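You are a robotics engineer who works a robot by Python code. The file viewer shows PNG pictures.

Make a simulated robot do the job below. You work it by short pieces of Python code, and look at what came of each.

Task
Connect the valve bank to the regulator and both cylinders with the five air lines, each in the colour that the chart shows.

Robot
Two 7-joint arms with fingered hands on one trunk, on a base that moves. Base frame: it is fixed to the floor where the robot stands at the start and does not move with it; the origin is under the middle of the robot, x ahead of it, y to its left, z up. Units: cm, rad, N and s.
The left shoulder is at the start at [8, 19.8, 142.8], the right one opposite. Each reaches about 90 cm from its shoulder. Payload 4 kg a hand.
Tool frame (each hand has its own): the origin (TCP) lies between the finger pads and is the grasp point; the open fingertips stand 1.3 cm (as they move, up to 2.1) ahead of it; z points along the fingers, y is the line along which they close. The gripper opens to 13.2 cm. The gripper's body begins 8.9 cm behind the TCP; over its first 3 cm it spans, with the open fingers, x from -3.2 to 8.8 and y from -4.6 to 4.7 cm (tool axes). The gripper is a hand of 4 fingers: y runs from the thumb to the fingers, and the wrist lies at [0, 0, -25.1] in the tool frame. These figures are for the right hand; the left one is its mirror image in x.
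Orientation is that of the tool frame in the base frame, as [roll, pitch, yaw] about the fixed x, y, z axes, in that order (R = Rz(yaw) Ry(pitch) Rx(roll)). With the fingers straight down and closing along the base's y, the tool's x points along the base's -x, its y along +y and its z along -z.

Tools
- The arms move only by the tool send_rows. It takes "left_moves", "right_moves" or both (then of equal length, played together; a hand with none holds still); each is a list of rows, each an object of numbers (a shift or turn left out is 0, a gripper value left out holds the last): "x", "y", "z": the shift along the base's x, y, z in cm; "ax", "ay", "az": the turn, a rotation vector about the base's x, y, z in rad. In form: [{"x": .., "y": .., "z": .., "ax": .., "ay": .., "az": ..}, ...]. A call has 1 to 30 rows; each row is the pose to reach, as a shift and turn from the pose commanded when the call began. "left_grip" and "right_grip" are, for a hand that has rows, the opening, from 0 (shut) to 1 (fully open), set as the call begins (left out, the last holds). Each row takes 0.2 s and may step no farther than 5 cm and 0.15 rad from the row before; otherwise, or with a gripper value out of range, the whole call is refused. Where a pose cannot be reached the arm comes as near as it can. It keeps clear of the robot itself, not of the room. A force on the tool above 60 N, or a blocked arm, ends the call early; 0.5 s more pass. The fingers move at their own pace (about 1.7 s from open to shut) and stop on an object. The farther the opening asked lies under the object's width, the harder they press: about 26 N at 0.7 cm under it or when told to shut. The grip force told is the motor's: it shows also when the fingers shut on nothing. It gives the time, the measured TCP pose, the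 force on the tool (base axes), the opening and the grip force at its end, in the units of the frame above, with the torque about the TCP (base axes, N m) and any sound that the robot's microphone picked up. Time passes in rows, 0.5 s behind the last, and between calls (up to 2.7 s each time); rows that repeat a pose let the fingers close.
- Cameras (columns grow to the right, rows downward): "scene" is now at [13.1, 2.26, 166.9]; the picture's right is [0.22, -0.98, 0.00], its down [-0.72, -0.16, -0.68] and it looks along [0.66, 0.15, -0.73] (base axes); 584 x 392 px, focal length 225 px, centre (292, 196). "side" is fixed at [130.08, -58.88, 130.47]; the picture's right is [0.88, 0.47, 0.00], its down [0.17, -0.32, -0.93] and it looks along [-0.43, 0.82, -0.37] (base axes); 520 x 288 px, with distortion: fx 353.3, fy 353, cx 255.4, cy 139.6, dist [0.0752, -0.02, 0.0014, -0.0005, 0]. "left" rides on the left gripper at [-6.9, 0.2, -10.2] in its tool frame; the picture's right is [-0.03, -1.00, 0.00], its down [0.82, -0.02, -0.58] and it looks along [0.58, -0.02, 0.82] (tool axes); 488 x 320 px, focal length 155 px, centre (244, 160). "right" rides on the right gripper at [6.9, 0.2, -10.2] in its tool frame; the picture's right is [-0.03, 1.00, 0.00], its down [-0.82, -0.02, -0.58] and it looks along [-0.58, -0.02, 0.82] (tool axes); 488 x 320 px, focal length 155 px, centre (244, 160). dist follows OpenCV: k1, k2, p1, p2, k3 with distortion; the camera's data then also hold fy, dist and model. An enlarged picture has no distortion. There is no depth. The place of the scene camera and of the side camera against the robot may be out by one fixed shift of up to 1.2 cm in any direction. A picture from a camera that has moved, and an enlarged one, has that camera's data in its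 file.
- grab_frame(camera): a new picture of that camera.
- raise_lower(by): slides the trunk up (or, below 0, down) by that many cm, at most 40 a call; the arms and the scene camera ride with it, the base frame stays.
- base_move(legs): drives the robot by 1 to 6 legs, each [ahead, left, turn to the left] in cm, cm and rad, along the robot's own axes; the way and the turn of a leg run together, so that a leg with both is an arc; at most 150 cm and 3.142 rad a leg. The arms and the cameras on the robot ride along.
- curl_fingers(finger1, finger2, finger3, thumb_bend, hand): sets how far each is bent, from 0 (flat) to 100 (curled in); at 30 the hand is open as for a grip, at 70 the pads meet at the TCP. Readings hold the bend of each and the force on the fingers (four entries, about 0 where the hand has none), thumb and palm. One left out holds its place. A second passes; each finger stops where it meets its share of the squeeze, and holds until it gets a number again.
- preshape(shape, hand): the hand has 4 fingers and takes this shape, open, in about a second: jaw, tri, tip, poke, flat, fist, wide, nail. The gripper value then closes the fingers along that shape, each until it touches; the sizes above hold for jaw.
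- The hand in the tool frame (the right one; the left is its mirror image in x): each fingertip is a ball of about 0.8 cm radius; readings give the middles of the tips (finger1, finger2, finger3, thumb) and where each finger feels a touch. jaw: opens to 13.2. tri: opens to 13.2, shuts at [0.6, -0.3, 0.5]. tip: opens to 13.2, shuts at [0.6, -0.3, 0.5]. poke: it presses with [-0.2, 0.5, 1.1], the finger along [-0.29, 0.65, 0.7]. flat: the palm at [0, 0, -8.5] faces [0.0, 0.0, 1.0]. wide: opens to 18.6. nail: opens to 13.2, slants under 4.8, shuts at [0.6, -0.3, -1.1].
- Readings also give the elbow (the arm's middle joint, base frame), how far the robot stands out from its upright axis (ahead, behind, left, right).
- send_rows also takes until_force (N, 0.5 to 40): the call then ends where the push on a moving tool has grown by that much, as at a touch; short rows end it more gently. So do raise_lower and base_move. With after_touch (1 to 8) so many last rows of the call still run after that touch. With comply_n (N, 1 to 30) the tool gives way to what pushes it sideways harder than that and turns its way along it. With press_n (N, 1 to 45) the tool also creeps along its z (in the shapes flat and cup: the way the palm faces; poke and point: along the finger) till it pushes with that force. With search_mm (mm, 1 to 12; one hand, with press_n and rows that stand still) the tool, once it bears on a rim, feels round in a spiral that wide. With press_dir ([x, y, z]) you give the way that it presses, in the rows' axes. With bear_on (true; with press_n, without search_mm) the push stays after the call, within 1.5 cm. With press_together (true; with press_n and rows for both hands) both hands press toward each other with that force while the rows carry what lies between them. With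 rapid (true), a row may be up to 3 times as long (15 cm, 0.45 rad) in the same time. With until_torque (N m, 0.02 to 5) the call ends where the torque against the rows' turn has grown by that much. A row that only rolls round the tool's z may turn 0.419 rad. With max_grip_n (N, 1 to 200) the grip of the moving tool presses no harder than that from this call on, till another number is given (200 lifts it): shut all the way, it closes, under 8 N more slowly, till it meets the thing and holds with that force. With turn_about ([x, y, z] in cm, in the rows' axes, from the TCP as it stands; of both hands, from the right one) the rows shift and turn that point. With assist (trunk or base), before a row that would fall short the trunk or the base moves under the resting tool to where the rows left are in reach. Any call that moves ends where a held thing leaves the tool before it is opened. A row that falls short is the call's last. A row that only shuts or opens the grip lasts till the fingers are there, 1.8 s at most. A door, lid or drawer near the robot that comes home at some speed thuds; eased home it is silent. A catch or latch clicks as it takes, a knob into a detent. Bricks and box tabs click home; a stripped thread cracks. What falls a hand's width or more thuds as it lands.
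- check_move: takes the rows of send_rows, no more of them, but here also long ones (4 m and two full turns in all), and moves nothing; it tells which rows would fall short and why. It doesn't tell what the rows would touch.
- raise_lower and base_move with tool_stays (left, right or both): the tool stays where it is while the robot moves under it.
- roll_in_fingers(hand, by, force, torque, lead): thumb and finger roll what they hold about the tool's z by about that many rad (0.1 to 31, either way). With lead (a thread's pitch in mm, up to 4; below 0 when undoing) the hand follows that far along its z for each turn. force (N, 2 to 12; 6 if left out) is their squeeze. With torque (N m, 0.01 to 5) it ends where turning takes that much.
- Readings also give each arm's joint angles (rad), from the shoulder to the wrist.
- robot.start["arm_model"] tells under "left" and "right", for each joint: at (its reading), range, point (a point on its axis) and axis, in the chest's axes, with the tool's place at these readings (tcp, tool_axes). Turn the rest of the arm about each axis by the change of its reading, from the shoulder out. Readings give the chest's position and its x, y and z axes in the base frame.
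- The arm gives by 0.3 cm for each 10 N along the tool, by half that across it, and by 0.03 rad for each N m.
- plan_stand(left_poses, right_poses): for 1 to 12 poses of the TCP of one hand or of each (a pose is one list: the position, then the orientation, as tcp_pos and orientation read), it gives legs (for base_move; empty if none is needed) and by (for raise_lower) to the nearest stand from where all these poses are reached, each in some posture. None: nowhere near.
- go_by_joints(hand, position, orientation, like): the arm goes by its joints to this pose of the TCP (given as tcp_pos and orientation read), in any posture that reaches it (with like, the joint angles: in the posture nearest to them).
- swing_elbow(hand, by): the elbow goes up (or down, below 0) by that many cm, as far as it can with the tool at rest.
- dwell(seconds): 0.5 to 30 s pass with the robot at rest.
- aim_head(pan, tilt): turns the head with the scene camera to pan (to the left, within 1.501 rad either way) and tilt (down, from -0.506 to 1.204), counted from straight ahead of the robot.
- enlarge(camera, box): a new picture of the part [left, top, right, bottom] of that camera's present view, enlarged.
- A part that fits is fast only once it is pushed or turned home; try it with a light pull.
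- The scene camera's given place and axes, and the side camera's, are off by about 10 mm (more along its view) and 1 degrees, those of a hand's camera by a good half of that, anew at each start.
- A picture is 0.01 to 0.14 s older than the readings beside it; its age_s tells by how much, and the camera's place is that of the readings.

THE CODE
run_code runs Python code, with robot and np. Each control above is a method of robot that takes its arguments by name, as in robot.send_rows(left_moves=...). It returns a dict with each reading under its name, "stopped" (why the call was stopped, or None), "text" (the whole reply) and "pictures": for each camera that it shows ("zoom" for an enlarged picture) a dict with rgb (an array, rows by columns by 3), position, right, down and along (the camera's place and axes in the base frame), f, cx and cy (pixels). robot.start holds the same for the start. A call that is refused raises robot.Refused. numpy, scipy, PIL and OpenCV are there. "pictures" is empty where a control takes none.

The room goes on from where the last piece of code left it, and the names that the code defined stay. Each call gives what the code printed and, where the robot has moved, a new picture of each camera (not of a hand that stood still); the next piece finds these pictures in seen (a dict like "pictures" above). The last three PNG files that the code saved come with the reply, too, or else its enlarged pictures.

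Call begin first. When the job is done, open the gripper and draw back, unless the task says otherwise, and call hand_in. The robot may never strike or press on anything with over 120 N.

Request:
begin()

```text
The code runs in /workdir/runs/start0.
time_s: 0.0
left_tcp_pos: [51.84, 36.83, 98.61]
left_orientation: [-3.142, 0.001, 3.14]
left_wrist_force: [0.2, 0.1, 0.6]
left_torque: [-0.01, 0.0, 0.0]
left_gripper_width: 13.21
left_gripper_force: 0.0
left_shape: jaw
left_bend: [30.0, 30.0, 30.0, 30.0]
left_finger forces: [0.1, 0.1, 0.0, 0.0, 0.1, 0.1]
left_fingertips: [[-1.79, 7.39, 0.53], [1.87, 7.35, 0.55], [1.83, -7.41, 0.47], [-1.84, -7.39, 0.51]]
left_joint angles: [0.372, 0.052, 0.86, 0.949, 0.887, -2.367, 2.084]
left_elbow: [23.38, 25.82, 118.64]
right_tcp_pos: [63.04, -8.77, 108.37]
right_orientation: [-3.141, 0.0, -3.14]
right_wrist_force: [0.2, 0.0, -0.1]
right_torque: [-0.02, 0.02, 0.0]
right_gripper_width: 13.18
right_gripper_force: 0.0
right_shape: jaw
right_bend: [30.0, 30.0, 30.0, 30.0]
right_finger forces: [0.0, 0.0, 0.1, 0.0, 0.1, 0.0]
right_fingertips: [[1.79, 7.43, 0.47], [-1.83, 7.42, 0.54], [-1.84, -7.38, 0.51], [1.8, -7.38, 0.47]]
right_joint angles: [-0.195, 0.955, -0.269, 1.381, 1.833, 2.876, 0.457]
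right_elbow: [34.56, -14.5, 122.29]
trunk travel left (down, up): [-83.8, 0.2]
robot x, y, heading: [0.1, 0.06, 0.001]
stands out: [68.9, 27.5, 45.1, 27.6]
chest position: [0.36, 0.16, 142.79]
chest axes: [[1.0, 0.0, -0.0031], [0.0, 1.0, -0.0008], [0.0031, 0.0008, 1.0]]
head pan, tilt: [0.218, 0.822]
at 0 s; pictures: scene, right, left, side
```

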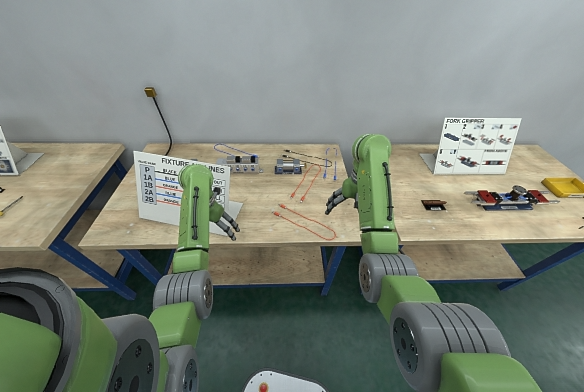

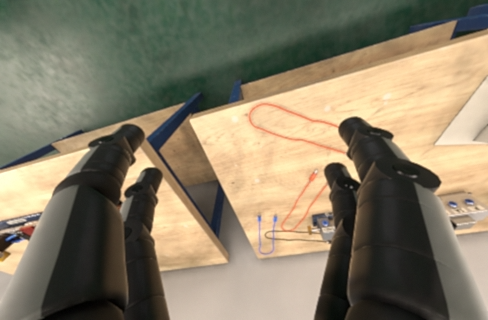

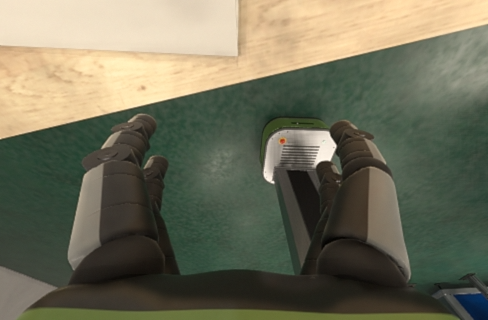

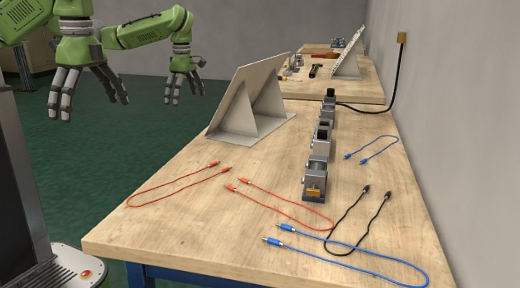

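```python
from PIL import Image
print(robot.start.keys())
for k,v in robot.start['pictures'].items(): print(k,{a:b for a,b in v.items() if a!='rgb'})
print(robot.start['arm_model'])
r=robot.enlarge(camera='scene',box=[130,140,250,230])
r=robot.enlarge(camera='scene',box=[205,135,345,225])
r=robot.enlarge(camera='side',box=[260,70,420,220])
print(r['text'])
```

```text
dict_keys(['stopped', 'text', 'time_s', 'left_tcp_pos', 'left_orientation', 'left_wrist_force', 'left_torque', 'left_gripper_width', 'left_gripper_force', 'left_shape', 'left_bend', 'left_finger forces', 'left_fingertips', 'left_joint angles', 'left_elbow', 'right_tcp_pos', 'right_orientation', 'right_wrist_force', 'right_torque', 'right_gripper_width', 'right_gripper_force', 'right_shape', 'right_bend', 'right_finger forces', 'right_fingertips', 'right_joint angles', 'right_elbow', 'trunk travel left (down, up)', 'robot x, y, heading', 'stands out', 'chest position', 'chest axes', 'head pan, tilt', 'pictures', 'arm_model'])
scene {'position': array([ 13.1 ,   2.26, 166.9 ]), 'right': array([ 2.170e-01, -9.762e-01,  1.000e-04]), 'down': array([-0.7168, -0.1594, -0.6788]), 'along': array([ 0.6627,  0.1472, -0.7343]), 'f': 224.7, 'cx': 292.0, 'cy': 196.0, 'age_s': 0.028}
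right {'position': array([ 56.19,  -8.67, 118.53]), 'right': array([2.540e-02, 9.997e-01, 4.000e-04]), 'down': array([ 0.8166, -0.021 ,  0.5768]), 'along': array([ 0.5766, -0.0143, -0.8169]), 'f': 154.7, 'cx': 244.0, 'cy': 160.0, 'age_s': 0.015}
left {'position': array([ 58.63,  36.96, 108.88]), 'right': array([ 2.330e-02, -9.997e-01,  6.000e-04]), 'down': array([-0.8154, -0.0187,  0.5786]), 'along': array([-0.5784, -0.0141, -0.8156]), 'f': 154.7, 'cx': 244.0, 'cy': 160.0, 'age_s': 0.033}
side {'position': array([130.08, -58.88, 130.47]), 'right': array([0.884 , 0.4675, 0.    ]), 'down': array([ 0.1716, -0.3244, -0.9302]), 'along': array([-0.4349,  0.8223, -0.367 ]), 'f': 353.3, 'cx': 255.4, 'cy': 139.6, 'fy': 353.0, 'dist': array([ 0.0752, -0.02  ,  0.0014, -0.0005,  0.    ]), 'model': 'radial', 'age_s': 0.039}
{'left': {'at': [0.37158, 0.05306, 0.8601, 0.94946, 0.88628, -2.36649, 2.08462], 'range': [[-1.8675, 1.8675], [-1.15192, 2.16421], [-0.45379, 1.65806], [0.03491, 2.56563], [-2.86234, 2.86234], [-2.86234, 2.86234], [-3.00197, 3.00197]], 'point': [[7.53, 19.63, 10.06], [7.56, 19.64, 0.05], [8.44, 19.97, -16.71], [22.9, 25.61, -24.08], [32.58, 29.38, -24.68], [51.07, 36.59, -18.65], [51.11, 36.6, -25.65]], 'axis': [[-0.0031, -0.0008, 1.0], [0.3631, -0.9317, 0.0004], [0.3631, -0.9317, 0.0004], [0.3631, -0.9317, 0.0004], [-0.8914, -0.3475, -0.2909], [-0.429, -0.7546, 0.4966], [-0.0054, -0.0017, 1.0]], 'slides': [False, False, False, False, False, False, False], 'tcp': [51.21, 36.63, -43.78], 'tool_axes': [[-1.0, 0.0009, -0.0054], [0.0009, 1.0, 0.0017], [0.0054, 0.0017, -1.0]]}, 'right': {'at': [-0.19618, 0.95417, -0.26843, 1.38056, 1.83172, 2.87578, 0.45728], 'range': [[-1.8675, 1.8675], [-1.15192, 2.16421], [-0.45379, 1.65806], [0.03491, 2.56563], [-2.86234, 2.86234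], [-2.86234, 2.86234], [-3.00197, 3.00197]], 'point': [[7.53, -19.88, 10.03], [7.56, -19.87, 0.02], [21.03, -17.19, -9.65], [34.23, -14.57, -20.32], [44.33, -12.56, -18.81], [62.2, -9.01, -8.89], [62.24, -9.01, -15.89]], 'axis': [[0.0031, 0.0008, -1.0], [0.1948, -0.9808, -0.0002], [0.1948, -0.9808, -0.0002], [0.1948, -0.9808, -0.0002], [0.8614, 0.171, 0.4782], [0.7797, 0.3828, -0.4955], [0.0055, 0.0011, -1.0]], 'slides': [False, False, False, False, False, False, False], 'tcp': [62.34, -8.99, -34.02], 'tool_axes': [[-1.0, 0.0, -0.0055], [0.0, 1.0, 0.001], [0.0055, 0.0011, -1.0]]}}
1.93 times; it has an f, cx and cy of its own
at 0 s; pictures: 002_zoom.png, 003_zoom.png, 004_zoom.png
```

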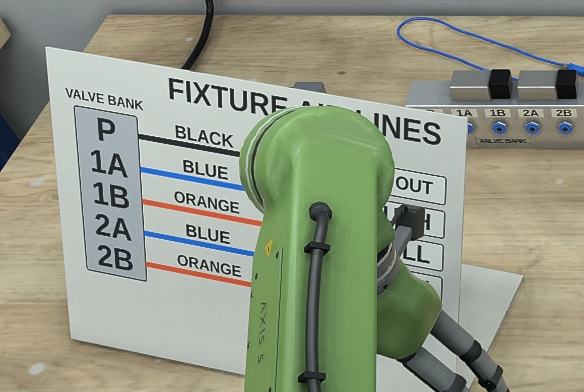

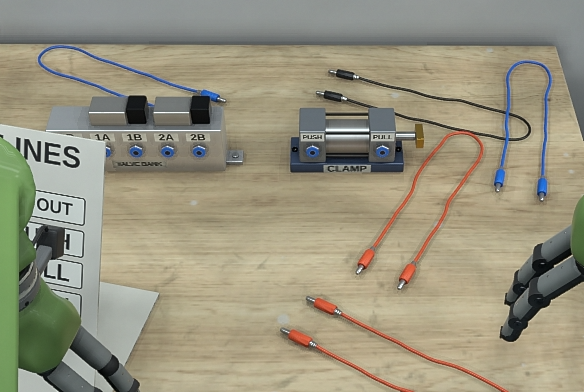

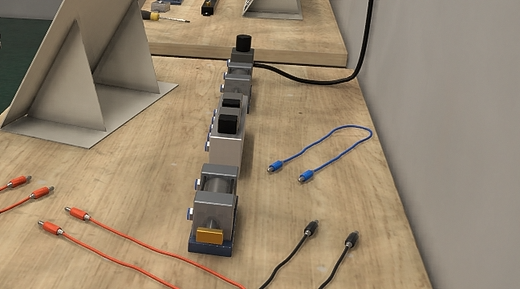

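```python
import cv2
from scipy.spatial.transform import Rotation as Rot
np.set_printoptions(precision=2,suppress=True,linewidth=150)
def ray(c,u,v):
    if 'dist' in c and c['dist'] is not None and np.any(c['dist']):
        K=np.array([[c['f'],0,c['cx']],[0,c.get('fy',c['f']),c['cy']],[0,0,1]])
        x,y=cv2.undistortPoints(np.array([[[u,v]]],float),K,np.array(c['dist']))[0,0]
    else:
        x=(u-c['cx'])/c['f'];y=(v-c['cy'])/c.get('fy',c['f'])
    d=np.array(c['right'])*x+np.array(c['down'])*y+np.array(c['along'])
    return np.array(c['position'],float),d/np.linalg.norm(d)
def onz(c,u,v,z):
    p,d=ray(c,u,v);return p+d*(z-p[2])/d[2]
def tri(obs):
    A=np.zeros((3,3));b=np.zeros(3);rs=[]
    for c,u,v in obs:
        p,d=ray(c,u,v);M=np.eye(3)-np.outer(d,d);A+=M;b+=M@p;rs.append((p,M))
    X=np.linalg.solve(A,b)
    return X,np.array([np.linalg.norm(M@(X-p)) for p,M in rs])
def proj(c,X):
    d=np.array(X,float)-c['position'];z=d@c['along']
    return np.array([c['cx']+c['f']*(d@c['right'])/z,c['cy']+c.get('fy',c['f'])*(d@c['down'])/z])
def zoom(cam,box,name=None):
    z=robot.enlarge(camera=cam,box=[float(b) for b in box])['pictures']['zoom']
    if name: Image.fromarray(z['rgb']).save(name)
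    return z
zs=zoom('scene',[205,135,345,225]); zd=zoom('side',[260,70,420,220])
S=robot.start['pictures']
print({a:b for a,b in zs.items() if a!='rgb'})
print('gold',tri([(zs,420,135),(zd,209,237)]))
print('org1',tri([(zs,360,273),(zd,68,210)]))
print('org2',tri([(zs,401,289),(zd,39,223)]))
print('blk1',tri([(zs,318,93),(zd,316,222)]))
print('blk2',tri([(zs,330,72),(zd,356,233)]))
print('blue',tri([(zs,226,101),(zd,299,181)]))
print('corner',tri([(S['scene'],361,242),(S['side'],82,241)]))
for n,u,v in [('FL',78,245),('FR',361,242),('BR',338,144),('BL',132,144),('sign1',139,218),('sign2',226,233),('sign3',243,204)]:
    print(n,onz(S['scene'],u,v,86))
```

```text
{'position': array([ 13.1 ,   2.26, 166.9 ]), 'right': array([ 0.22, -0.98,  0.  ]), 'down': array([-0.72, -0.16, -0.68]), 'along': array([ 0.66,  0.15, -0.73]), 'f': 937.5, 'cx': 362.9, 'cy': 262.7, 'age_s': 0.028}
gold (array([107.58,  15.11,  87.35]), array([1.07, 1.07]))
org1 (array([85.12, 18.08, 84.12]), array([0.98, 0.98]))
org2 (array([83.59, 12.77, 84.2 ]), array([1.07, 1.07]))
blk1 (array([117.78,  31.76,  83.97]), array([0.97, 0.97]))
blk2 (array([123.27,  31.38,  83.83]), array([0.95, 0.95]))
blue (array([112.69,  43.87,  84.26]), array([1.04, 1.04]))
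corner (array([ 68.4 , -17.66,  82.17]), array([2.28, 2.28]))
FL [40.58 97.8  86.  ]
FR [ 67.07 -14.9   86.  ]
BR [135.46   0.05  86.  ]
BL [107.56 125.47  86.  ]
sign1 [58.03 82.7  86.  ]
sign2 [59.08 41.24 86.  ]
sign3 [76.01 40.06 86.  ]
at 0 s; pictures: 005_zoom.png, 006_zoom.png
```

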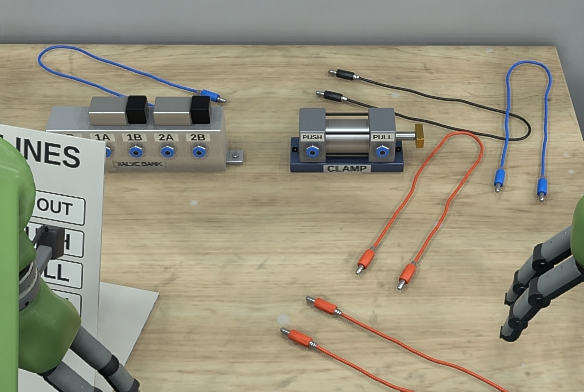

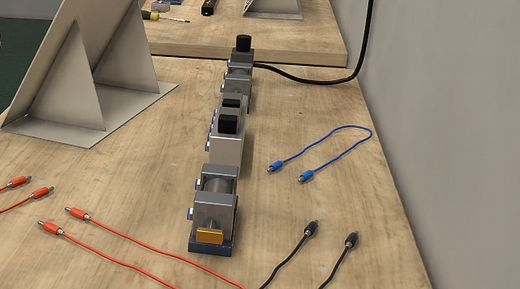

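```python
last=robot.start
def upd(r):
    global last
    last=r;return r
def pose(h,r=None):
    r=r or last
    return np.array(r[h+'_tcp_pos'],float),Rot.from_euler('xyz',r[h+'_orientation'])
def mkrows(d,rv=(0,0,0),step=4.0,astep=0.12,hold=0):
    d=np.array(d,float);rv=np.array(rv,float)
    n=int(max(1,np.ceil(np.linalg.norm(d)/step),np.ceil(np.linalg.norm(rv)/astep)))
    rows=[dict(zip(['x','y','z','ax','ay','az'],map(float,np.r_[d,rv]*(i+1)/n))) for i in range(n)]
    return rows+[rows[-1]]*hold
print(onz(S['scene'],285,373,25))
print(robot.check_move(left_moves=mkrows([-17,-12,8]))['text'])
r=upd(robot.send_rows(left_moves=mkrows([-17,-12,8])))
print(r['text'])
z=zoom('scene',[130,140,250,230])
```

```text
[23.31  8.08 25.  ]
left hand would fall short: row 5, 6 (row 5: the arm would meet the robot's body; short by 2.5 cm and 0.0 rad; no clear posture reaches the last pose from here; it does with the base 0.0 cm ahead and 10.0 to the left; it does with the tool turned by [0.262, 0.0, 0.0] rad about the base axes; with assist the robot looks for a place from which the rows are in reach)
left fingertips at the last pose, as now bent (base frame): [[36.5, 32.1, 106.2], [32.9, 32.1, 106.2], [32.9, 17.3, 106.2], [36.5, 17.3, 106.2]]
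time_s: 2.3
left_tcp_pos: [38.89, 28.26, 104.68]
left_orientation: [-3.142, -0.001, -3.141]
left_wrist_force: [0.3, 0.4, 0.2]
left_torque: [-0.02, 0.01, 0.02]
left_gripper_width: 13.21
left_gripper_force: 0.0
left_shape: jaw
left_bend: [30.0, 30.0, 30.0, 30.0]
left_finger forces: [0.1, 0.0, 0.1, 0.1, 0.0, 0.1]
left_fingertips: [[-1.79, 7.39, 0.53], [1.87, 7.35, 0.55], [1.83, -7.41, 0.47], [-1.84, -7.39, 0.51]]
left_joint angles: [0.267, -0.73, 1.461, 1.281, 1.148, -2.7, 2.45]
left_elbow: [10.64, 20.84, 120.23]
left hand out of reach, approached as far as the arm can: row 5 (row 5: the arm would meet the robot's body; short by 2.1 cm and 0.0 rad)
right_tcp_pos: [63.0, -8.79, 108.38]
right_orientation: [-3.139, -0.002, -3.14]
right_wrist_force: [-0.3, -0.2, -0.5]
right_torque: [0.0, -0.02, -0.04]
right_gripper_width: 13.18
right_gripper_force: 0.1
right_shape: jaw
right_bend: [30.0, 30.0, 30.0, 30.0]
right_finger forces: [0.0, 0.0, 0.0, 0.0, 0.0, 0.1]
right_fingertips: [[1.79, 7.43, 0.47], [-1.83, 7.42, 0.54], [-1.84, -7.38, 0.51], [1.8, -7.38, 0.47]]
right_joint angles: [-0.197, 0.956, -0.269, 1.375, 1.831, 2.878, 0.456]
right_elbow: [34.84, -14.65, 122.38]
left joints allow a turn about the tool's z of: [5.585, 0.0]
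trunk travel left (down, up): [-83.8, 0.2]
robot x, y, heading: [0.1, 0.06, 0.001]
stands out: [68.9, 27.5, 36.6, 27.7]
chest position: [0.36, -0.06, 142.74]
chest axes: [[1.0, 0.0, -0.0025], [0.0, 1.0, -0.0005], [0.0025, 0.0005, 1.0]]
head pan, tilt: [0.218, 0.822]
at 2 s; pictures: scene, left, side, 009_zoom.png
```

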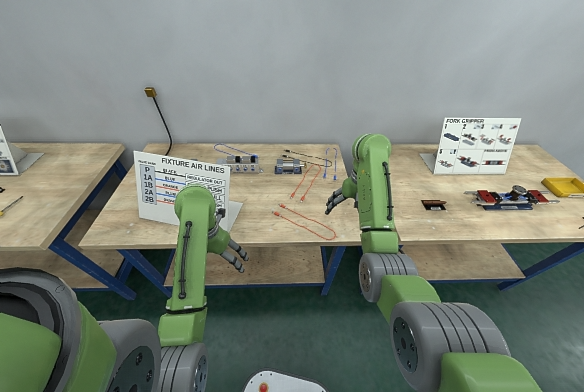

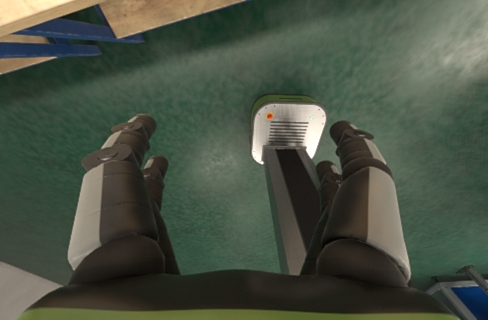

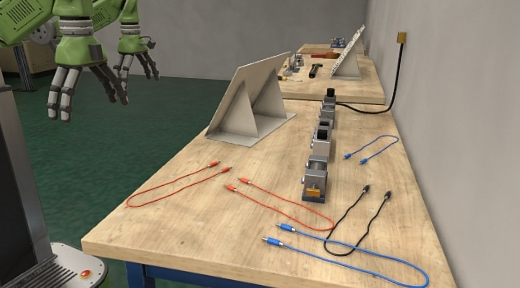

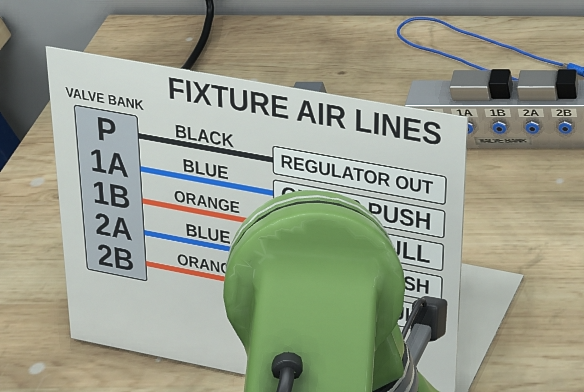

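```python
rows=mkrows([-14,27,0],[0,0,0.8])
print(robot.check_move(left_moves=rows)['text'])
r=upd(robot.send_rows(left_moves=rows))
print(r['left_tcp_pos'],r['stopped'],r['left_joint angles'])
z=zoom('scene',[130,140,250,230])
```

```text
every row is in reach
left fingertips at the last pose, as now bent (base frame): [[21.1, 61.4, 104.2], [18.6, 58.8, 104.1], [29.2, 48.5, 104.1], [31.7, 51.1, 104.1]]
[38.92, 28.29, 104.88] stopped in row 1 (left hand): the arm was blocked (arm near the robot's body); the commanded pose is now the measured one [0.267, -0.731, 1.466, 1.279, 1.148, -2.7, 2.45]
at 3 s; pictures: scene, side, 013_zoom.png
```

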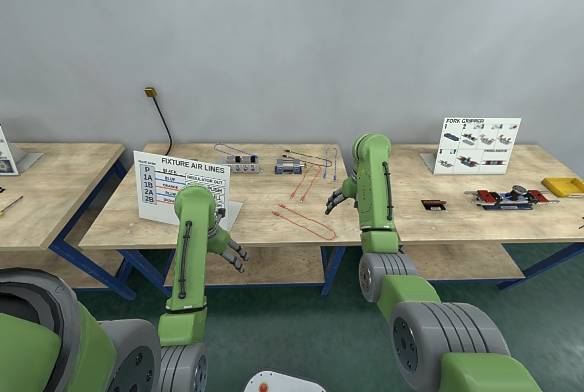

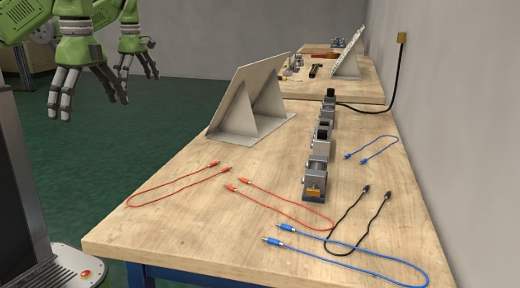

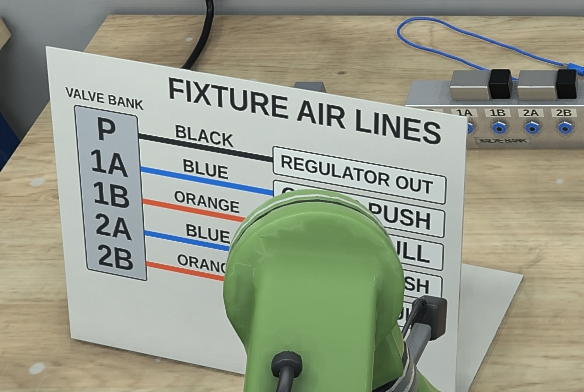

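```python
r=upd(robot.send_rows(left_moves=mkrows([6,3,0],step=2)))
print(r['left_tcp_pos'],r['stopped'],r['left_joint angles'])
if not r['stopped']:
    rows=mkrows([-8,14,0],step=3)
    r=upd(robot.send_rows(left_moves=rows))
    print(r['left_tcp_pos'],r['stopped'],r['left_joint angles'])
    rows=mkrows([-14,17,0],[0,0,0.5],step=3)
    print(robot.check_move(left_moves=rows)['text'])
    r=upd(robot.send_rows(left_moves=rows))
    print(r['left_tcp_pos'],r['stopped'],r['left_joint angles'])
z=zoom('scene',[130,140,250,230])
```

```text
[44.89, 31.3, 104.51] None [0.305, -0.438, 1.426, 0.976, 1.051, -2.581, 2.314]
[36.86, 45.06, 104.69] None [0.724, -0.436, 1.401, 1.016, 1.079, -2.613, 1.922]
every row is in reach
left fingertips at the last pose, as now bent (base frame): [[21.1, 69.6, 104.2], [17.9, 67.9, 104.2], [25.0, 54.9, 104.2], [28.2, 56.6, 104.2]]
[23.14, 62.38, 104.66] None [1.234, -0.099, 1.25, 0.777, 0.976, -2.492, 1.812]
at 9 s; pictures: scene, left, side, 019_zoom.png
```

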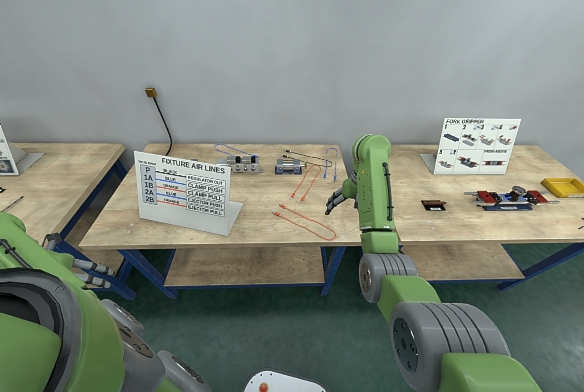

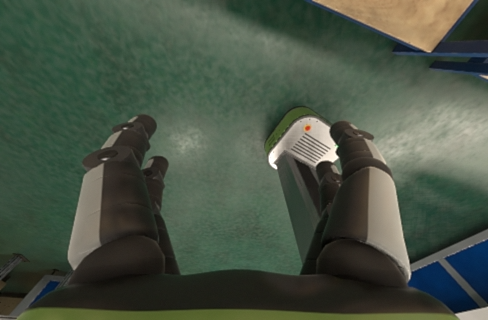

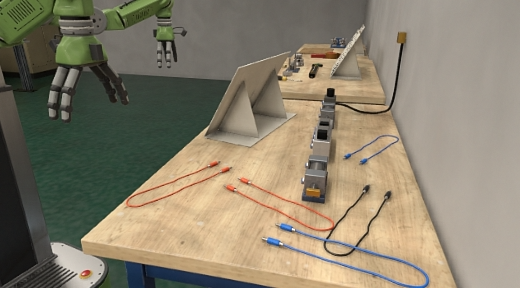

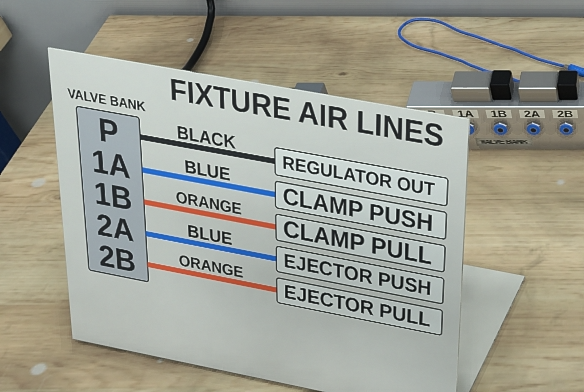

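```python
sc=seen['scene'];sd=seen['side']
for n,a,b in [('TL',(134.5,151),(291,52)),('TR',(230,166),(238,67)),('BR',(227,236),(206,137)),('baseR',(243,204),(250,147))]:
    print(n,tri([(sc,*a),(sd,*b)]))
print('baseL',onz(sd,297,113,83.5),'signBL',onz(sc,139,218,83.5))
for n,u,v in [('FL',78,245),('FR',361,242),('BR',338,144),('BL',132,144)]:
    print(n,onz(sc,u,v,83.5))
z1=zoom('side',[110,140,350,273])
z2=zoom('side',[250,165,470,287])
z3=zoom('side',[290,75,400,165])
```

```text
TL (array([ 73.  ,  81.78, 111.  ]), array([0.93, 0.93]))
TR (array([ 72.4 ,  39.47, 111.25]), array([0.91, 0.91]))
BR (array([57.95, 40.29, 84.29]), array([0.96, 0.96]))
baseR (array([76.46, 40.15, 84.13]), array([1.08, 1.08]))
baseL [75.69 83.74 83.5 ] signBL [59.41 85.39 83.5 ]
FL [ 41.39 100.94  83.5 ]
FR [ 68.82 -15.4   83.5 ]
BR [139.57   0.06  83.5 ]
BL [110.55 129.54  83.5 ]
at 9 s; pictures: 021_zoom.png, 022_zoom.png, 023_zoom.png
```

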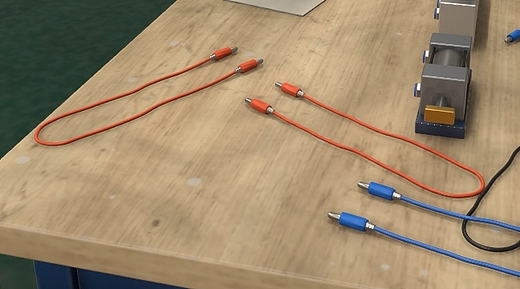

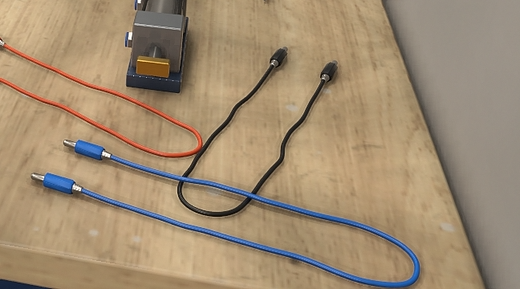

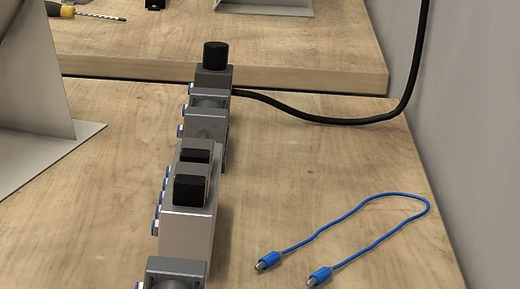

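```python
AM=robot.start['arm_model']
def fk(h,q,chest=None,full=False):
    m=AM[h];R=np.eye(3);t=np.zeros(3);pts=[];axs=[]
    for i in range(7):
        p=np.array(m['point'][i]);a=np.array(m['axis'][i]);a=a/np.linalg.norm(a)
        pts.append(R@p+t);axs.append(R@a)
        Ri=Rot.from_rotvec(a*(q[i]-m['at'][i])).as_matrix()
        t=R@(p-Ri@p)+t;R=R@Ri
    P=R@np.array(m['tcp'])+t;Rt=R@np.array(m['tool_axes']).T
    if chest is not None:
        cp,cR=chest;P=cR@P+cp;Rt=cR@Rt;pts=[cR@p+cp for p in pts];axs=[cR@a for a in axs]
    return (P,Rt,np.array(pts),np.array(axs)) if full else (P,Rt)
def chest(r=None):
    r=r or last
    return np.array(r['chest position']),np.array(r['chest axes']).T
for h in ['left','right']:
    P,Rt,pts,_=fk(h,last[h+'_joint angles'],chest(),True);print(P,last[h+'_tcp_pos']);print(pts, np.linalg.norm(np.diff(pts,axis=0),axis=1))
TH=0.217
def toB(X):
    X=np.array(X,float);c,s=np.cos(TH),np.sin(TH);return np.array([c*X[0]+s*X[1],-s*X[0]+c*X[1],X[2]])
def frB(X):
    X=np.array(X,float);c,s=np.cos(TH),np.sin(TH);return np.array([c*X[0]-s*X[1],s*X[0]+c*X[1],X[2]])
z=zoom('scene',[140,225,380,386])
z2=zoom('side',[0,170,220,288])
print(toB(onz(sc,325,296,0)),toB(onz(sc,172,300,0)))
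print(toB(onz(sc,361,242,83.5)),toB(onz(sc,78,245,83.5)))
```

```text
[ 22.74  62.45 104.83] [23.14, 62.38, 104.66]
[[  7.86  19.95 152.97]
 [  7.87  19.94 142.96]
 [  7.34  18.35 126.25]
 [ 12.89  34.21 122.68]
 [ 16.33  44.03 122.72]
 [ 22.74  62.38 129.96]
 [ 22.74  62.4  122.96]] [10.01 16.79 17.18 10.41 20.74  7.  ]
[ 62.6   -8.8  108.62] [63.05, -8.8, 108.33]
[[  7.86 -19.56 153.01]
 [  7.87 -19.57 143.  ]
 [ 21.31 -16.93 133.28]
 [ 34.49 -14.34 122.57]
 [ 44.61 -12.34 123.99]
 [ 62.56  -8.78 133.75]
 [ 62.57  -8.79 126.75]] [10.01 16.8  17.17 10.41 20.74  7.  ]
[ 70.09 -24.22   0.  ] [67.12 84.51  0.  ]
[ 63.89 -29.85  83.5 ] [62.15 89.66 83.5 ]
at 9 s; pictures: 024_zoom.png, 025_zoom.png
```

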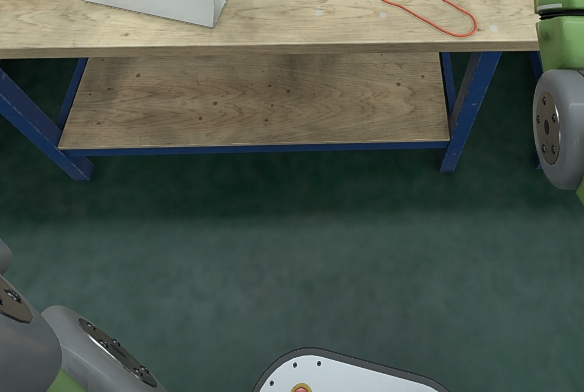

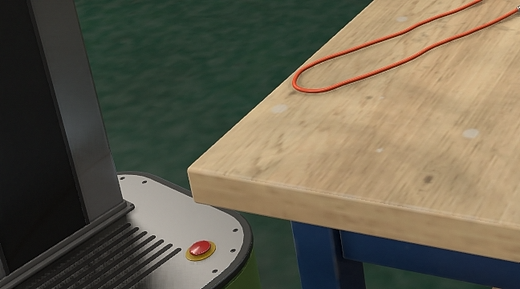

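```python
X,e=tri([(z,302,389),(z2,201,247),(S['left'],283,141)]);print('estop',X,e)
L0=S['left']
for u,v in [(265,150),(268,130),(275,127),(300,129),(328,133),(335,150),(267,181)]:
    print((u,v),onz(L0,u,v,X[2]-1.5))
for u,v in [(253,391),(270,365),(308,347),(350,357),(425,376),(448,391)]:
    print((u,v),onz(z,u,v,X[2]-2))
zl=zoom('left',[250,90,370,200])
# shelf height from leg position
for zz in [10,15,20,25]: print(zz,toB(onz(z,60,150,zz)),toB(onz(z,448,142,zz)))
print(toB(onz(z,80,180,0)),toB(onz(z,448,172,0)))
```

```text
estop [15.88 13.84 27.69] [2.91 2.07 1.05]
(265, 150) [ 7.97 22.55 26.19]
(268, 130) [21.49 22.2  26.19]
(275, 127) [23.42 18.43 26.19]
(300, 129) [22.53  3.91 26.19]
(328, 133) [ 20.41 -13.01  26.19]
(335, 150) [  8.98 -21.32  26.19]
(267, 181) [-18.3   18.42  26.19]
(253, 391) [14.33 26.22 25.69]
(270, 365) [18.89 24.3  25.69]
(308, 347) [23.36 17.64 25.69]
(350, 357) [23.66  8.78 25.69]
(425, 376) [24.   -6.64 25.69]
(448, 391) [ 22.7  -11.42  25.69]
10 [72.76 87.74 10.  ] [ 75.29 -23.    10.  ]
15 [70.87 84.94 15.  ] [ 73.31 -22.28  15.  ]
20 [68.97 82.13 20.  ] [ 71.34 -21.57  20.  ]
25 [67.07 79.32 25.  ] [ 69.36 -20.85  25.  ]
[67.88 84.16  0.  ] [ 70.37 -23.59   0.  ]
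at 9 s; pictures: 026_zoom.png
```

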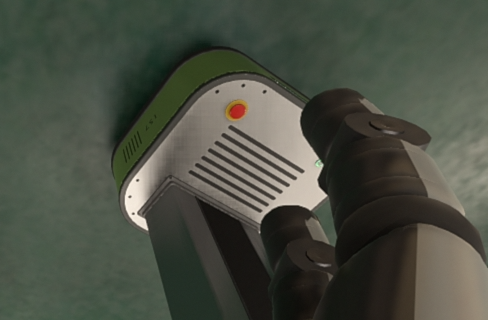

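```python
def hold(n=1): return [{'x':0.0}]*n
ims=[]
for sh in ['tri','tip','nail']:
    r=upd(robot.preshape(shape=sh,hand='right'))
    print(sh,r['right_fingertips'],r['right_bend'],r['right_gripper_width'])
    for g in [0.3,0.2,0.09]:
        r=upd(robot.send_rows(right_moves=hold(5),right_grip=g))
        print('  ',g,r['right_fingertips'],r['right_bend'],r['right_gripper_width'])
    a=robot.enlarge(camera='side',box=[20,20,180,130])['pictures']['zoom']['rgb']
    b=r['pictures']['right']['rgb']
    ims.append(np.hstack([cv2.resize(a,(480,320)),b]))
Image.fromarray(np.vstack(ims)).save('shapes.png')
```

```text
tri [[1.79, 7.43, 0.47], [-1.83, 7.42, 0.54], [-1.84, -7.38, 0.51], [1.8, -7.38, 0.47]] [30.0, 30.0, 30.0, 30.0] 13.18
   0.3 [[1.84, 2.73, 0.59], [-1.84, 2.72, 0.62], [-1.79, -2.77, 0.68], [1.75, -2.8, 0.53]] [58.0, 58.0, 58.0, 58.0] 3.76
   0.2 [[1.8, 2.12, 0.47], [-1.78, 2.04, 0.55], [-1.78, -2.16, 0.47], [1.76, -2.15, 0.53]] [62.0, 62.0, 62.0, 62.0] 2.61
   0.09 [[1.82, 1.39, 0.53], [-1.84, 1.44, 0.52], [-1.8, -1.41, 0.52], [1.79, -1.4, 0.46]] [66.0, 66.0, 66.0, 66.0] 1.21
Traceback (most recent call last):
  File "code9", line 10, in <module>
    b=r['pictures']['right']['rgb']
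      ~~~~~~~~~~~~~^^^^^^^^^
KeyError: 'right'
at 16 s; pictures: scene, right, side, 031_zoom.png
```

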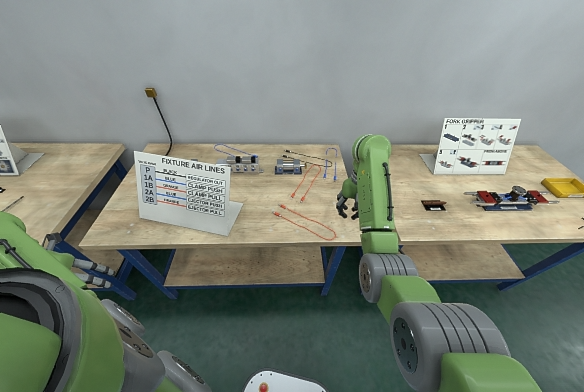

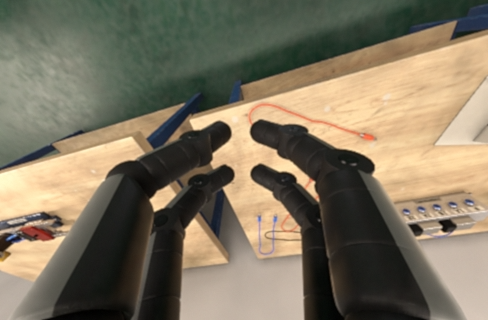

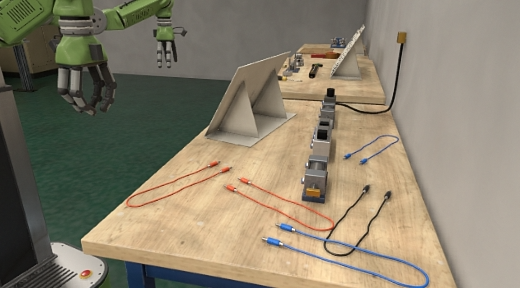

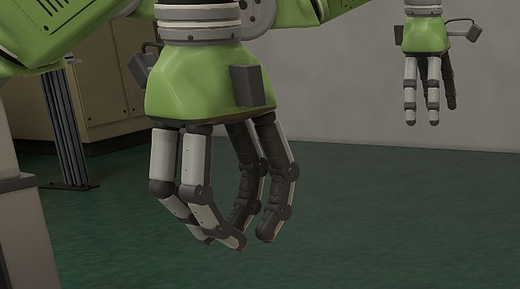

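```python
ims=[]
print(last['right_shape'])
for sh in ['tip','nail']:
    r=upd(robot.preshape(shape=sh,hand='right'))
    print(sh,r['right_shape'],r['right_fingertips'],r['right_bend'],r['right_gripper_width'])
    for g in [0.3,0.2,0.09]:
        r=upd(robot.send_rows(right_moves=hold(5),right_grip=g))
        print('  ',g,r['right_fingertips'],r['right_bend'],r['right_gripper_width'])
    a=robot.enlarge(camera='side',box=[20,20,180,130])['pictures']['zoom']['rgb']
    b=robot.grab_frame(camera='right')['pictures']['right']['rgb']
    ims.append(np.hstack([cv2.resize(a,(480,320)),b]))
Image.fromarray(np.vstack(ims)).save('shapes.png')
print(r['text'])
```

```text
tri
tip tip [[1.79, 7.25, 0.59], [-1.75, 7.29, 0.6], [-1.83, -7.31, 0.57], [1.69, -7.35, 0.66]] [31.0, 31.0, 31.0, 32.0] 12.45
   0.3 [[1.78, 2.73, 0.51], [-1.8, 2.81, 0.52], [-1.82, -2.77, 0.54], [1.81, -2.83, 0.67]] [58.0, 58.0, 58.0, 59.0] 3.77
   0.2 [[1.88, 2.04, 0.54], [-1.8, 2.1, 0.53], [-1.92, -2.11, 0.53], [1.83, -2.11, 0.54]] [62.0, 62.0, 62.0, 62.0] 2.6
   0.09 [[1.8, 1.33, 0.47], [-1.86, 1.32, 0.5], [-1.81, -1.31, 0.45], [1.78, -1.42, 0.63]] [67.0, 67.0, 67.0, 67.0] 1.17
nail nail [[1.81, 7.19, 0.63], [-1.74, 7.14, 0.66], [-1.83, -7.24, 0.62], [1.67, -7.31, 0.58]] [31.0, 31.0, 31.0, 33.0] 12.17
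   0.3 [[1.77, 2.76, -1.09], [-1.86, 2.78, -1.08], [-1.75, -2.75, -1.07], [1.78, -2.81, -1.15]] [62.0, 62.0, 62.0, 47.0] 3.94
   0.2 [[1.78, 2.09, -1.09], [-1.82, 2.14, -1.13], [-1.82, -2.14, -1.05], [1.84, -2.1, -1.05]] [68.0, 68.0, 68.0, 51.0] 2.58
   0.09 [[1.83, 1.36, -1.24], [-1.78, 1.44, -1.1], [-1.74, -1.42, -1.12], [1.79, -1.45, -1.08]] [72.0, 72.0, 72.0, 57.0] 1.16
time_s: 31.0
left_tcp_pos: [23.12, 62.41, 104.6]
left_orientation: [3.139, -0.004, -2.645]
left_wrist_force: [0.2, 0.8, 0.3]
left_mean force: [-0.26, 0.01, -0.11]
left_torque: [-0.02, 0.03, 0.01]
left_gripper_width: 13.21
left_gripper_force: 0.0
left_shape: jaw
left_bend: [30.0, 30.0, 30.0, 30.0]
left_finger forces: [0.1, 0.0, 0.0, 0.0, 0.1, 0.1]
left_fingertips: [[-1.79, 7.39, 0.53], [1.87, 7.35, 0.55], [1.83, -7.41, 0.47], [-1.84, -7.39, 0.51]]
left_joint angles: [1.234, -0.099, 1.25, 0.777, 0.976, -2.492, 1.812]
left_elbow: [12.82, 33.85, 122.52]
right_tcp_pos: [63.06, -8.85, 108.32]
right_orientation: [-3.139, -0.002, -3.14]
right_wrist_force: [0.2, 0.7, -0.4]
right_mean force: [-0.23, 0.11, 0.17]
right_torque: [-0.03, 0.01, -0.05]
right_gripper_width: 1.16
right_gripper_force: 0.0
right_shape: nail
right_bend: [72.0, 72.0, 72.0, 57.0]
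right_finger forces: [0.0, 0.1, 0.0, 0.0, 0.0, 0.1]
right_fingertips: [[1.83, 1.36, -1.24], [-1.78, 1.44, -1.1], [-1.74, -1.42, -1.12], [1.79, -1.45, -1.08]]
right_joint angles: [-0.195, 0.953, -0.267, 1.374, 1.85, 2.857, 0.475]
right_elbow: [34.55, -14.5, 122.7]
right joints allow a turn about the tool's z of: [2.443, -3.491]
trunk travel left (down, up): [-83.7, 0.3]
robot x, y, heading: [0.1, 0.06, 0.001]
stands out: [68.9, 27.5, 71.0, 27.5]
chest position: [0.32, 0.26, 142.96]
chest axes: [[1.0, 0.0, -0.0023], [0.0, 1.0, -0.0015], [0.0023, 0.0015, 1.0]]
head pan, tilt: [0.218, 0.822]
stops so far: 1
at 31 s; pictures: scene, side, shapes.png
```

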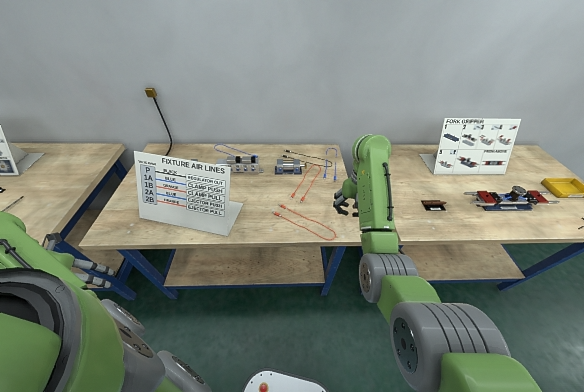

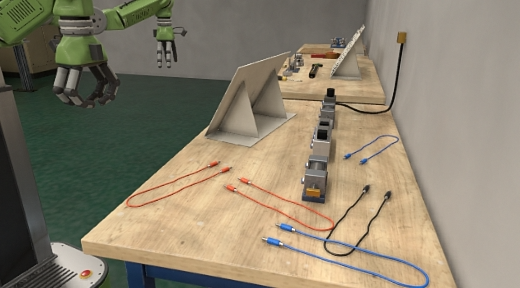

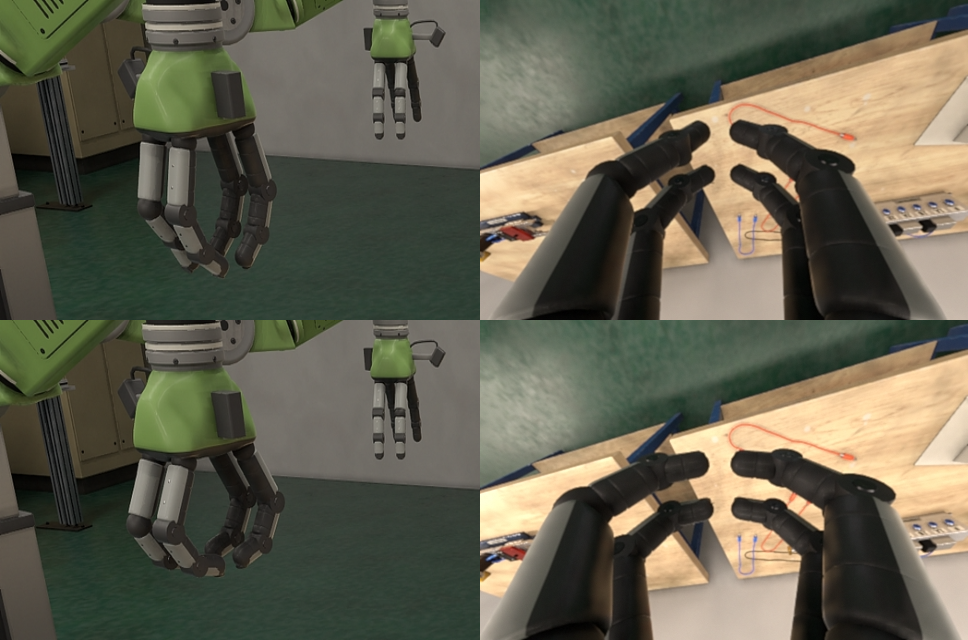

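```python
r=upd(robot.preshape(shape='jaw',hand='right'))
rows=mkrows([-15,2,6],[0,0,0.33],step=3)
print(robot.check_move(left_moves=rows)['text'])
r=upd(robot.send_rows(left_moves=rows,left_grip=0.3))
print(r['left_tcp_pos'],r['stopped'],r['left_joint angles'])
r=upd(robot.send_rows(right_moves=mkrows([-4,-8,6]),right_grip=1.0))
print(r['right_tcp_pos'],r['stopped'])
TH=0.228
r=upd(robot.base_move(legs=[[0,0,TH]]))
print(r['robot x, y, heading'],r['stopped'])
r=upd(robot.base_move(legs=[[33,0,0]]))
print(r['robot x, y, heading'],r['stopped'],r['stands out'])
r=upd(robot.aim_head(pan=0.15,tilt=0.95))
```

```text
every row is in reach
left fingertips at the last pose, as now bent (base frame): [[3.8, 70.6, 110.2], [1.4, 67.9, 110.2], [12.3, 57.9, 110.2], [14.7, 60.6, 110.2]]
[8.1, 64.09, 110.61] None [1.573, -0.129, 1.506, 0.618, 1.114, -2.656, 1.943]
[63.02, -11.06, 109.49] stopped in row 3 (right hand): the arm was blocked; the commanded pose is now the measured one
[-0.22, 0.09, 0.225] None
[32.21, 7.62, 0.234] None [68.4, 27.5, 72.1, 27.5]
at 44 s; pictures: scene, right, left, side
```

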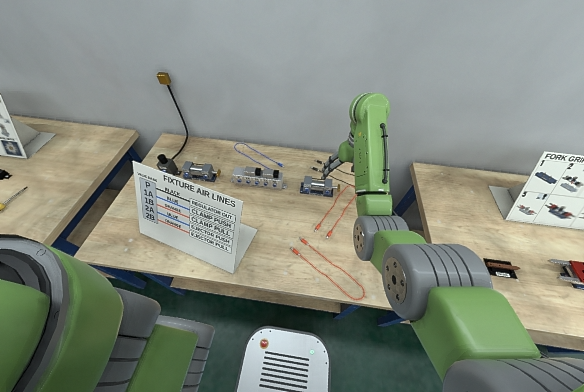

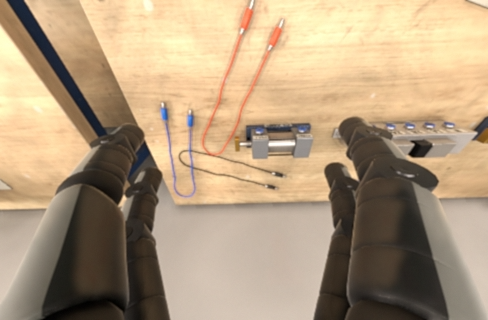

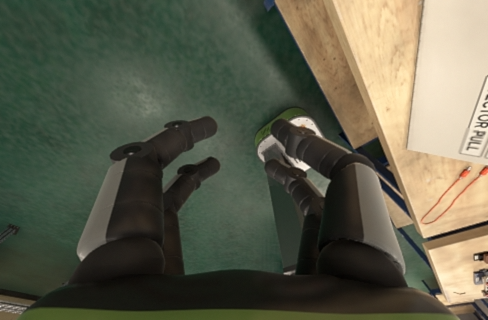

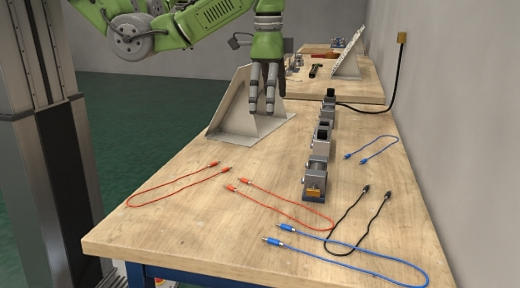

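```python
print(last['right_joint angles'],last['right_tcp_pos'],last['chest position'])
sc1=seen['scene'];rc1=seen['right']
za=zoom('scene',[145,140,242,205])
zb=zoom('scene',[205,135,302,200])
zc=zoom('scene',[280,150,377,215])
```

```text
[-0.155, 1.047, -0.485, 1.527, 1.82, 2.887, 0.405] [96.23, 11.43, 109.47] [32.44, 7.82, 143.29]
at 44 s; pictures: 054_zoom.png, 055_zoom.png, 056_zoom.png
```

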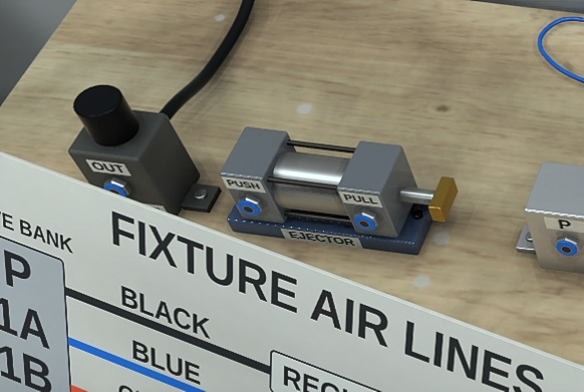

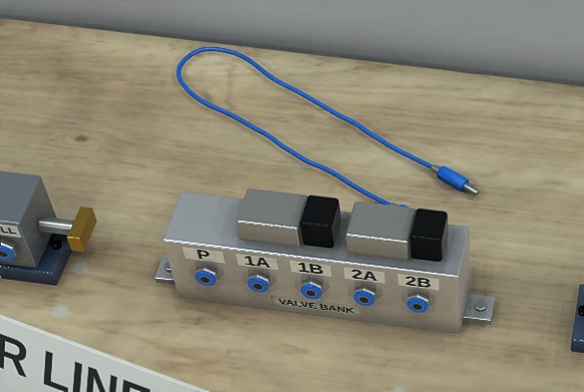

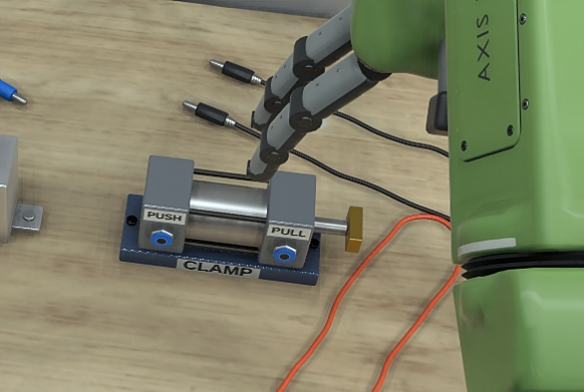

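```python
for n,a,b in [('1B',(zb,311,291),(zs,136,152)),('2A',(zb,364,297),(zs,167,152)),('2B',(zb,417,304),(zs,200,152)),('CPUSH',(zc,162,239),(zs,312,152)),('CPULL',(zc,284,256),(zs,382,152))]:
    X,e=tri([a,b]);print(n,toB(X),e)
def onu(c,u,v,U):
    p,d=ray(c,u,v);pb,db=toB(p),toB(d);return pb+db*(U-pb[0])/db[0]
for n,c,u,v in [('REG',za,116,189),('EPUSH',za,250,208),('EPULL',za,366,223),('P',zb,205,277),('1A',zb,258,284),('1B',zb,311,291),('2A',zb,364,297),('2B',zb,417,304),('CPUSH',zc,162,239),('CPULL',zc,284,256)]:
    print(n,onu(c,u,v,105.3))
def plen(c,pts,z=83.8):
    P=np.array([toB(onz(c,u,v,z)) for u,v in pts]);return round(np.linalg.norm(np.diff(P,axis=0),axis=1).sum(),1),P[0],P[-1]
print('blueBack',plen(zb,[(478,191),(437,169),(340,115),(280,84),(240,56),(215,48),(190,52),(178,72),(190,95),(270,135),(305,161),(330,170),(390,205),(425,222)]))
print('blueBack',plen(zs,[(226,101),(198,94),(130,74),(85,52),(60,46),(42,51),(42,65),(80,80),(120,93),(150,105),(185,118)]))
print('blueR',plen(zs,[(498,193),(502,168),(508,130),(507,90),(512,68),(528,61),(546,67),(549,100),(548,140),(544,178),(542,202)]))
print('black',plen(zs,[(329,72),(358,77),(390,89),(440,96),(475,108),(510,112),(529,122),(526,134),(505,139),(470,133),(420,116),(380,107),(345,99),(317,93)]))
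print('orgMid',plen(zs,[(359,275),(375,245),(412,185),(420,165),(445,135),(465,131),(482,145),(478,170),(450,205),(437,230),(415,262),(400,290)]))
print('orgFront',plen(z1,[(238,48),(210,60),(140,89),(100,101),(50,120),(36,134),(42,145),(70,140),(130,118),(170,99),(235,73),(264,60)]))
print('orgMid',plen(z1,[(275,84),(305,96),(350,120),(395,137),(415,143),(470,168),(484,184),(472,197),(440,192),(390,167),(330,143),(275,114),(244,99)]))
```

```text
1B [103.38  26.57  90.08] [0.24 0.24]
2A [103.57  22.73  89.9 ] [0.25 0.25]
2B [103.47  18.69  89.97] [0.14 0.14]
CPUSH [103.37   4.56  89.98] [0.22 0.22]
CPULL [103.08  -4.13  90.17] [0.13 0.13]
REG [105.3   71.25  87.82]
EPUSH [105.3   60.41  87.54]
EPULL [105.3   51.09  87.48]
P [105.3   35.29  87.63]
1A [105.3   31.2   87.58]
1B [105.3   27.14  87.54]
2A [105.3   23.09  87.62]
2B [105.3   19.08  87.57]
CPUSH [105.3    4.44  87.49]
CPULL [105.3   -4.49  87.29]
blueBack (np.float64(64.0), array([120.63,  17.32,  83.8 ]), array([116.6 ,  20.97,  83.8 ]))
blueBack (np.float64(63.1), array([121.9 ,  17.88,  83.8 ]), array([118.07,  23.31,  83.8 ]))
blueR (np.float64(63.5), array([102.24, -19.11,  83.8 ]), array([100.5 , -24.58,  83.8 ]))
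black (np.float64(65.4), array([128.75,   3.2 ,  83.8 ]), array([123.66,   4.86,  83.8 ]))
orgMid (np.float64(64.3), array([88.1, -1. , 83.8]), array([85.68, -5.8 , 83.8 ]))
orgFront (np.float64(66.6), array([77.51,  6.77, 83.8 ]), array([82.3 ,  4.03, 83.8 ]))
orgMid (np.float64(66.7), array([85.88, -2.3 , 83.8 ]), array([83.35, -7.08, 83.8 ]))
at 44 s; pictures: none, as the robot has not moved
```

```python
R0=Rot.from_matrix(np.diag([-1.,1,-1]))
def Rd(psi=0,tilt=0,roll=0):
    return Rot.from_euler('z',TH+psi)*Rot.from_euler('y',-tilt)*Rot.from_euler('x',roll)*R0
H='right'
def st(r=None):
    r=r or last;p,R=pose(H,r)
    e=(Rot.from_euler('z',-TH)*R*R0.inv()).as_euler('ZYX')
    return f"B{toB(p)} psi {e[0]:.3f} tilt {-e[1]:.3f} roll {e[2]:.3f} F{toB(r[H+'_wrist_force'])} w {r[H+'_gripper_width']} q{r[H+'_joint angles']} stop={r['stopped']}"
def goto(pB,R=None,step=3.0,astep=0.1,check=True,quiet=False,holdn=0,**kw):
    p,Rc=pose(H)
    d=frB(pB)-p
    rv=np.zeros(3) if R is None else (R*Rc.inv()).as_rotvec()
    rows=mkrows(d,rv,step,astep,holdn)
    if len(rows)>30: raise Exception('too many rows')
    if check:
        t=robot.check_move(**{H+'_moves':rows})['text']
        if 'every row is in reach' not in t:
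            print(t);raise Exception('not in reach')
    r=upd(robot.send_rows(**{H+'_moves':rows},**kw))
    if not quiet or r['stopped']: print(st())
    return r
def cur(): return toB(pose(H)[0])
print(st())
goto([93,-9,104],Rd(0))
goto([86,-3,96],Rd(0))
z=zoom('right',[160,40,330,160])
```

```text
B[ 96.32 -10.62 109.47] psi 0.006 tilt 0.023 roll -0.001 F[ 0.28 -0.58 -0.5 ] w 13.18 q[-0.155, 1.047, -0.485, 1.527, 1.82, 2.887, 0.405] stop=None
B[ 92.56  -9.52 104.06] psi 0.004 tilt -0.001 roll 0.001 F[-0.05  0.22 -0.1 ] w 13.18 q[-0.185, 0.866, -0.419, 1.592, 1.937, 2.768, 0.553] stop=None
B[86.17 -2.81 96.01] psi 0.003 tilt -0.001 roll 0.001 F[ 0.53  0.08 -0.1 ] w 13.18 q[-0.349, 0.63, -0.365, 1.644, 2.194, 2.457, 0.974] stop=None
at 47 s; pictures: scene, right, side, 061_zoom.png
```

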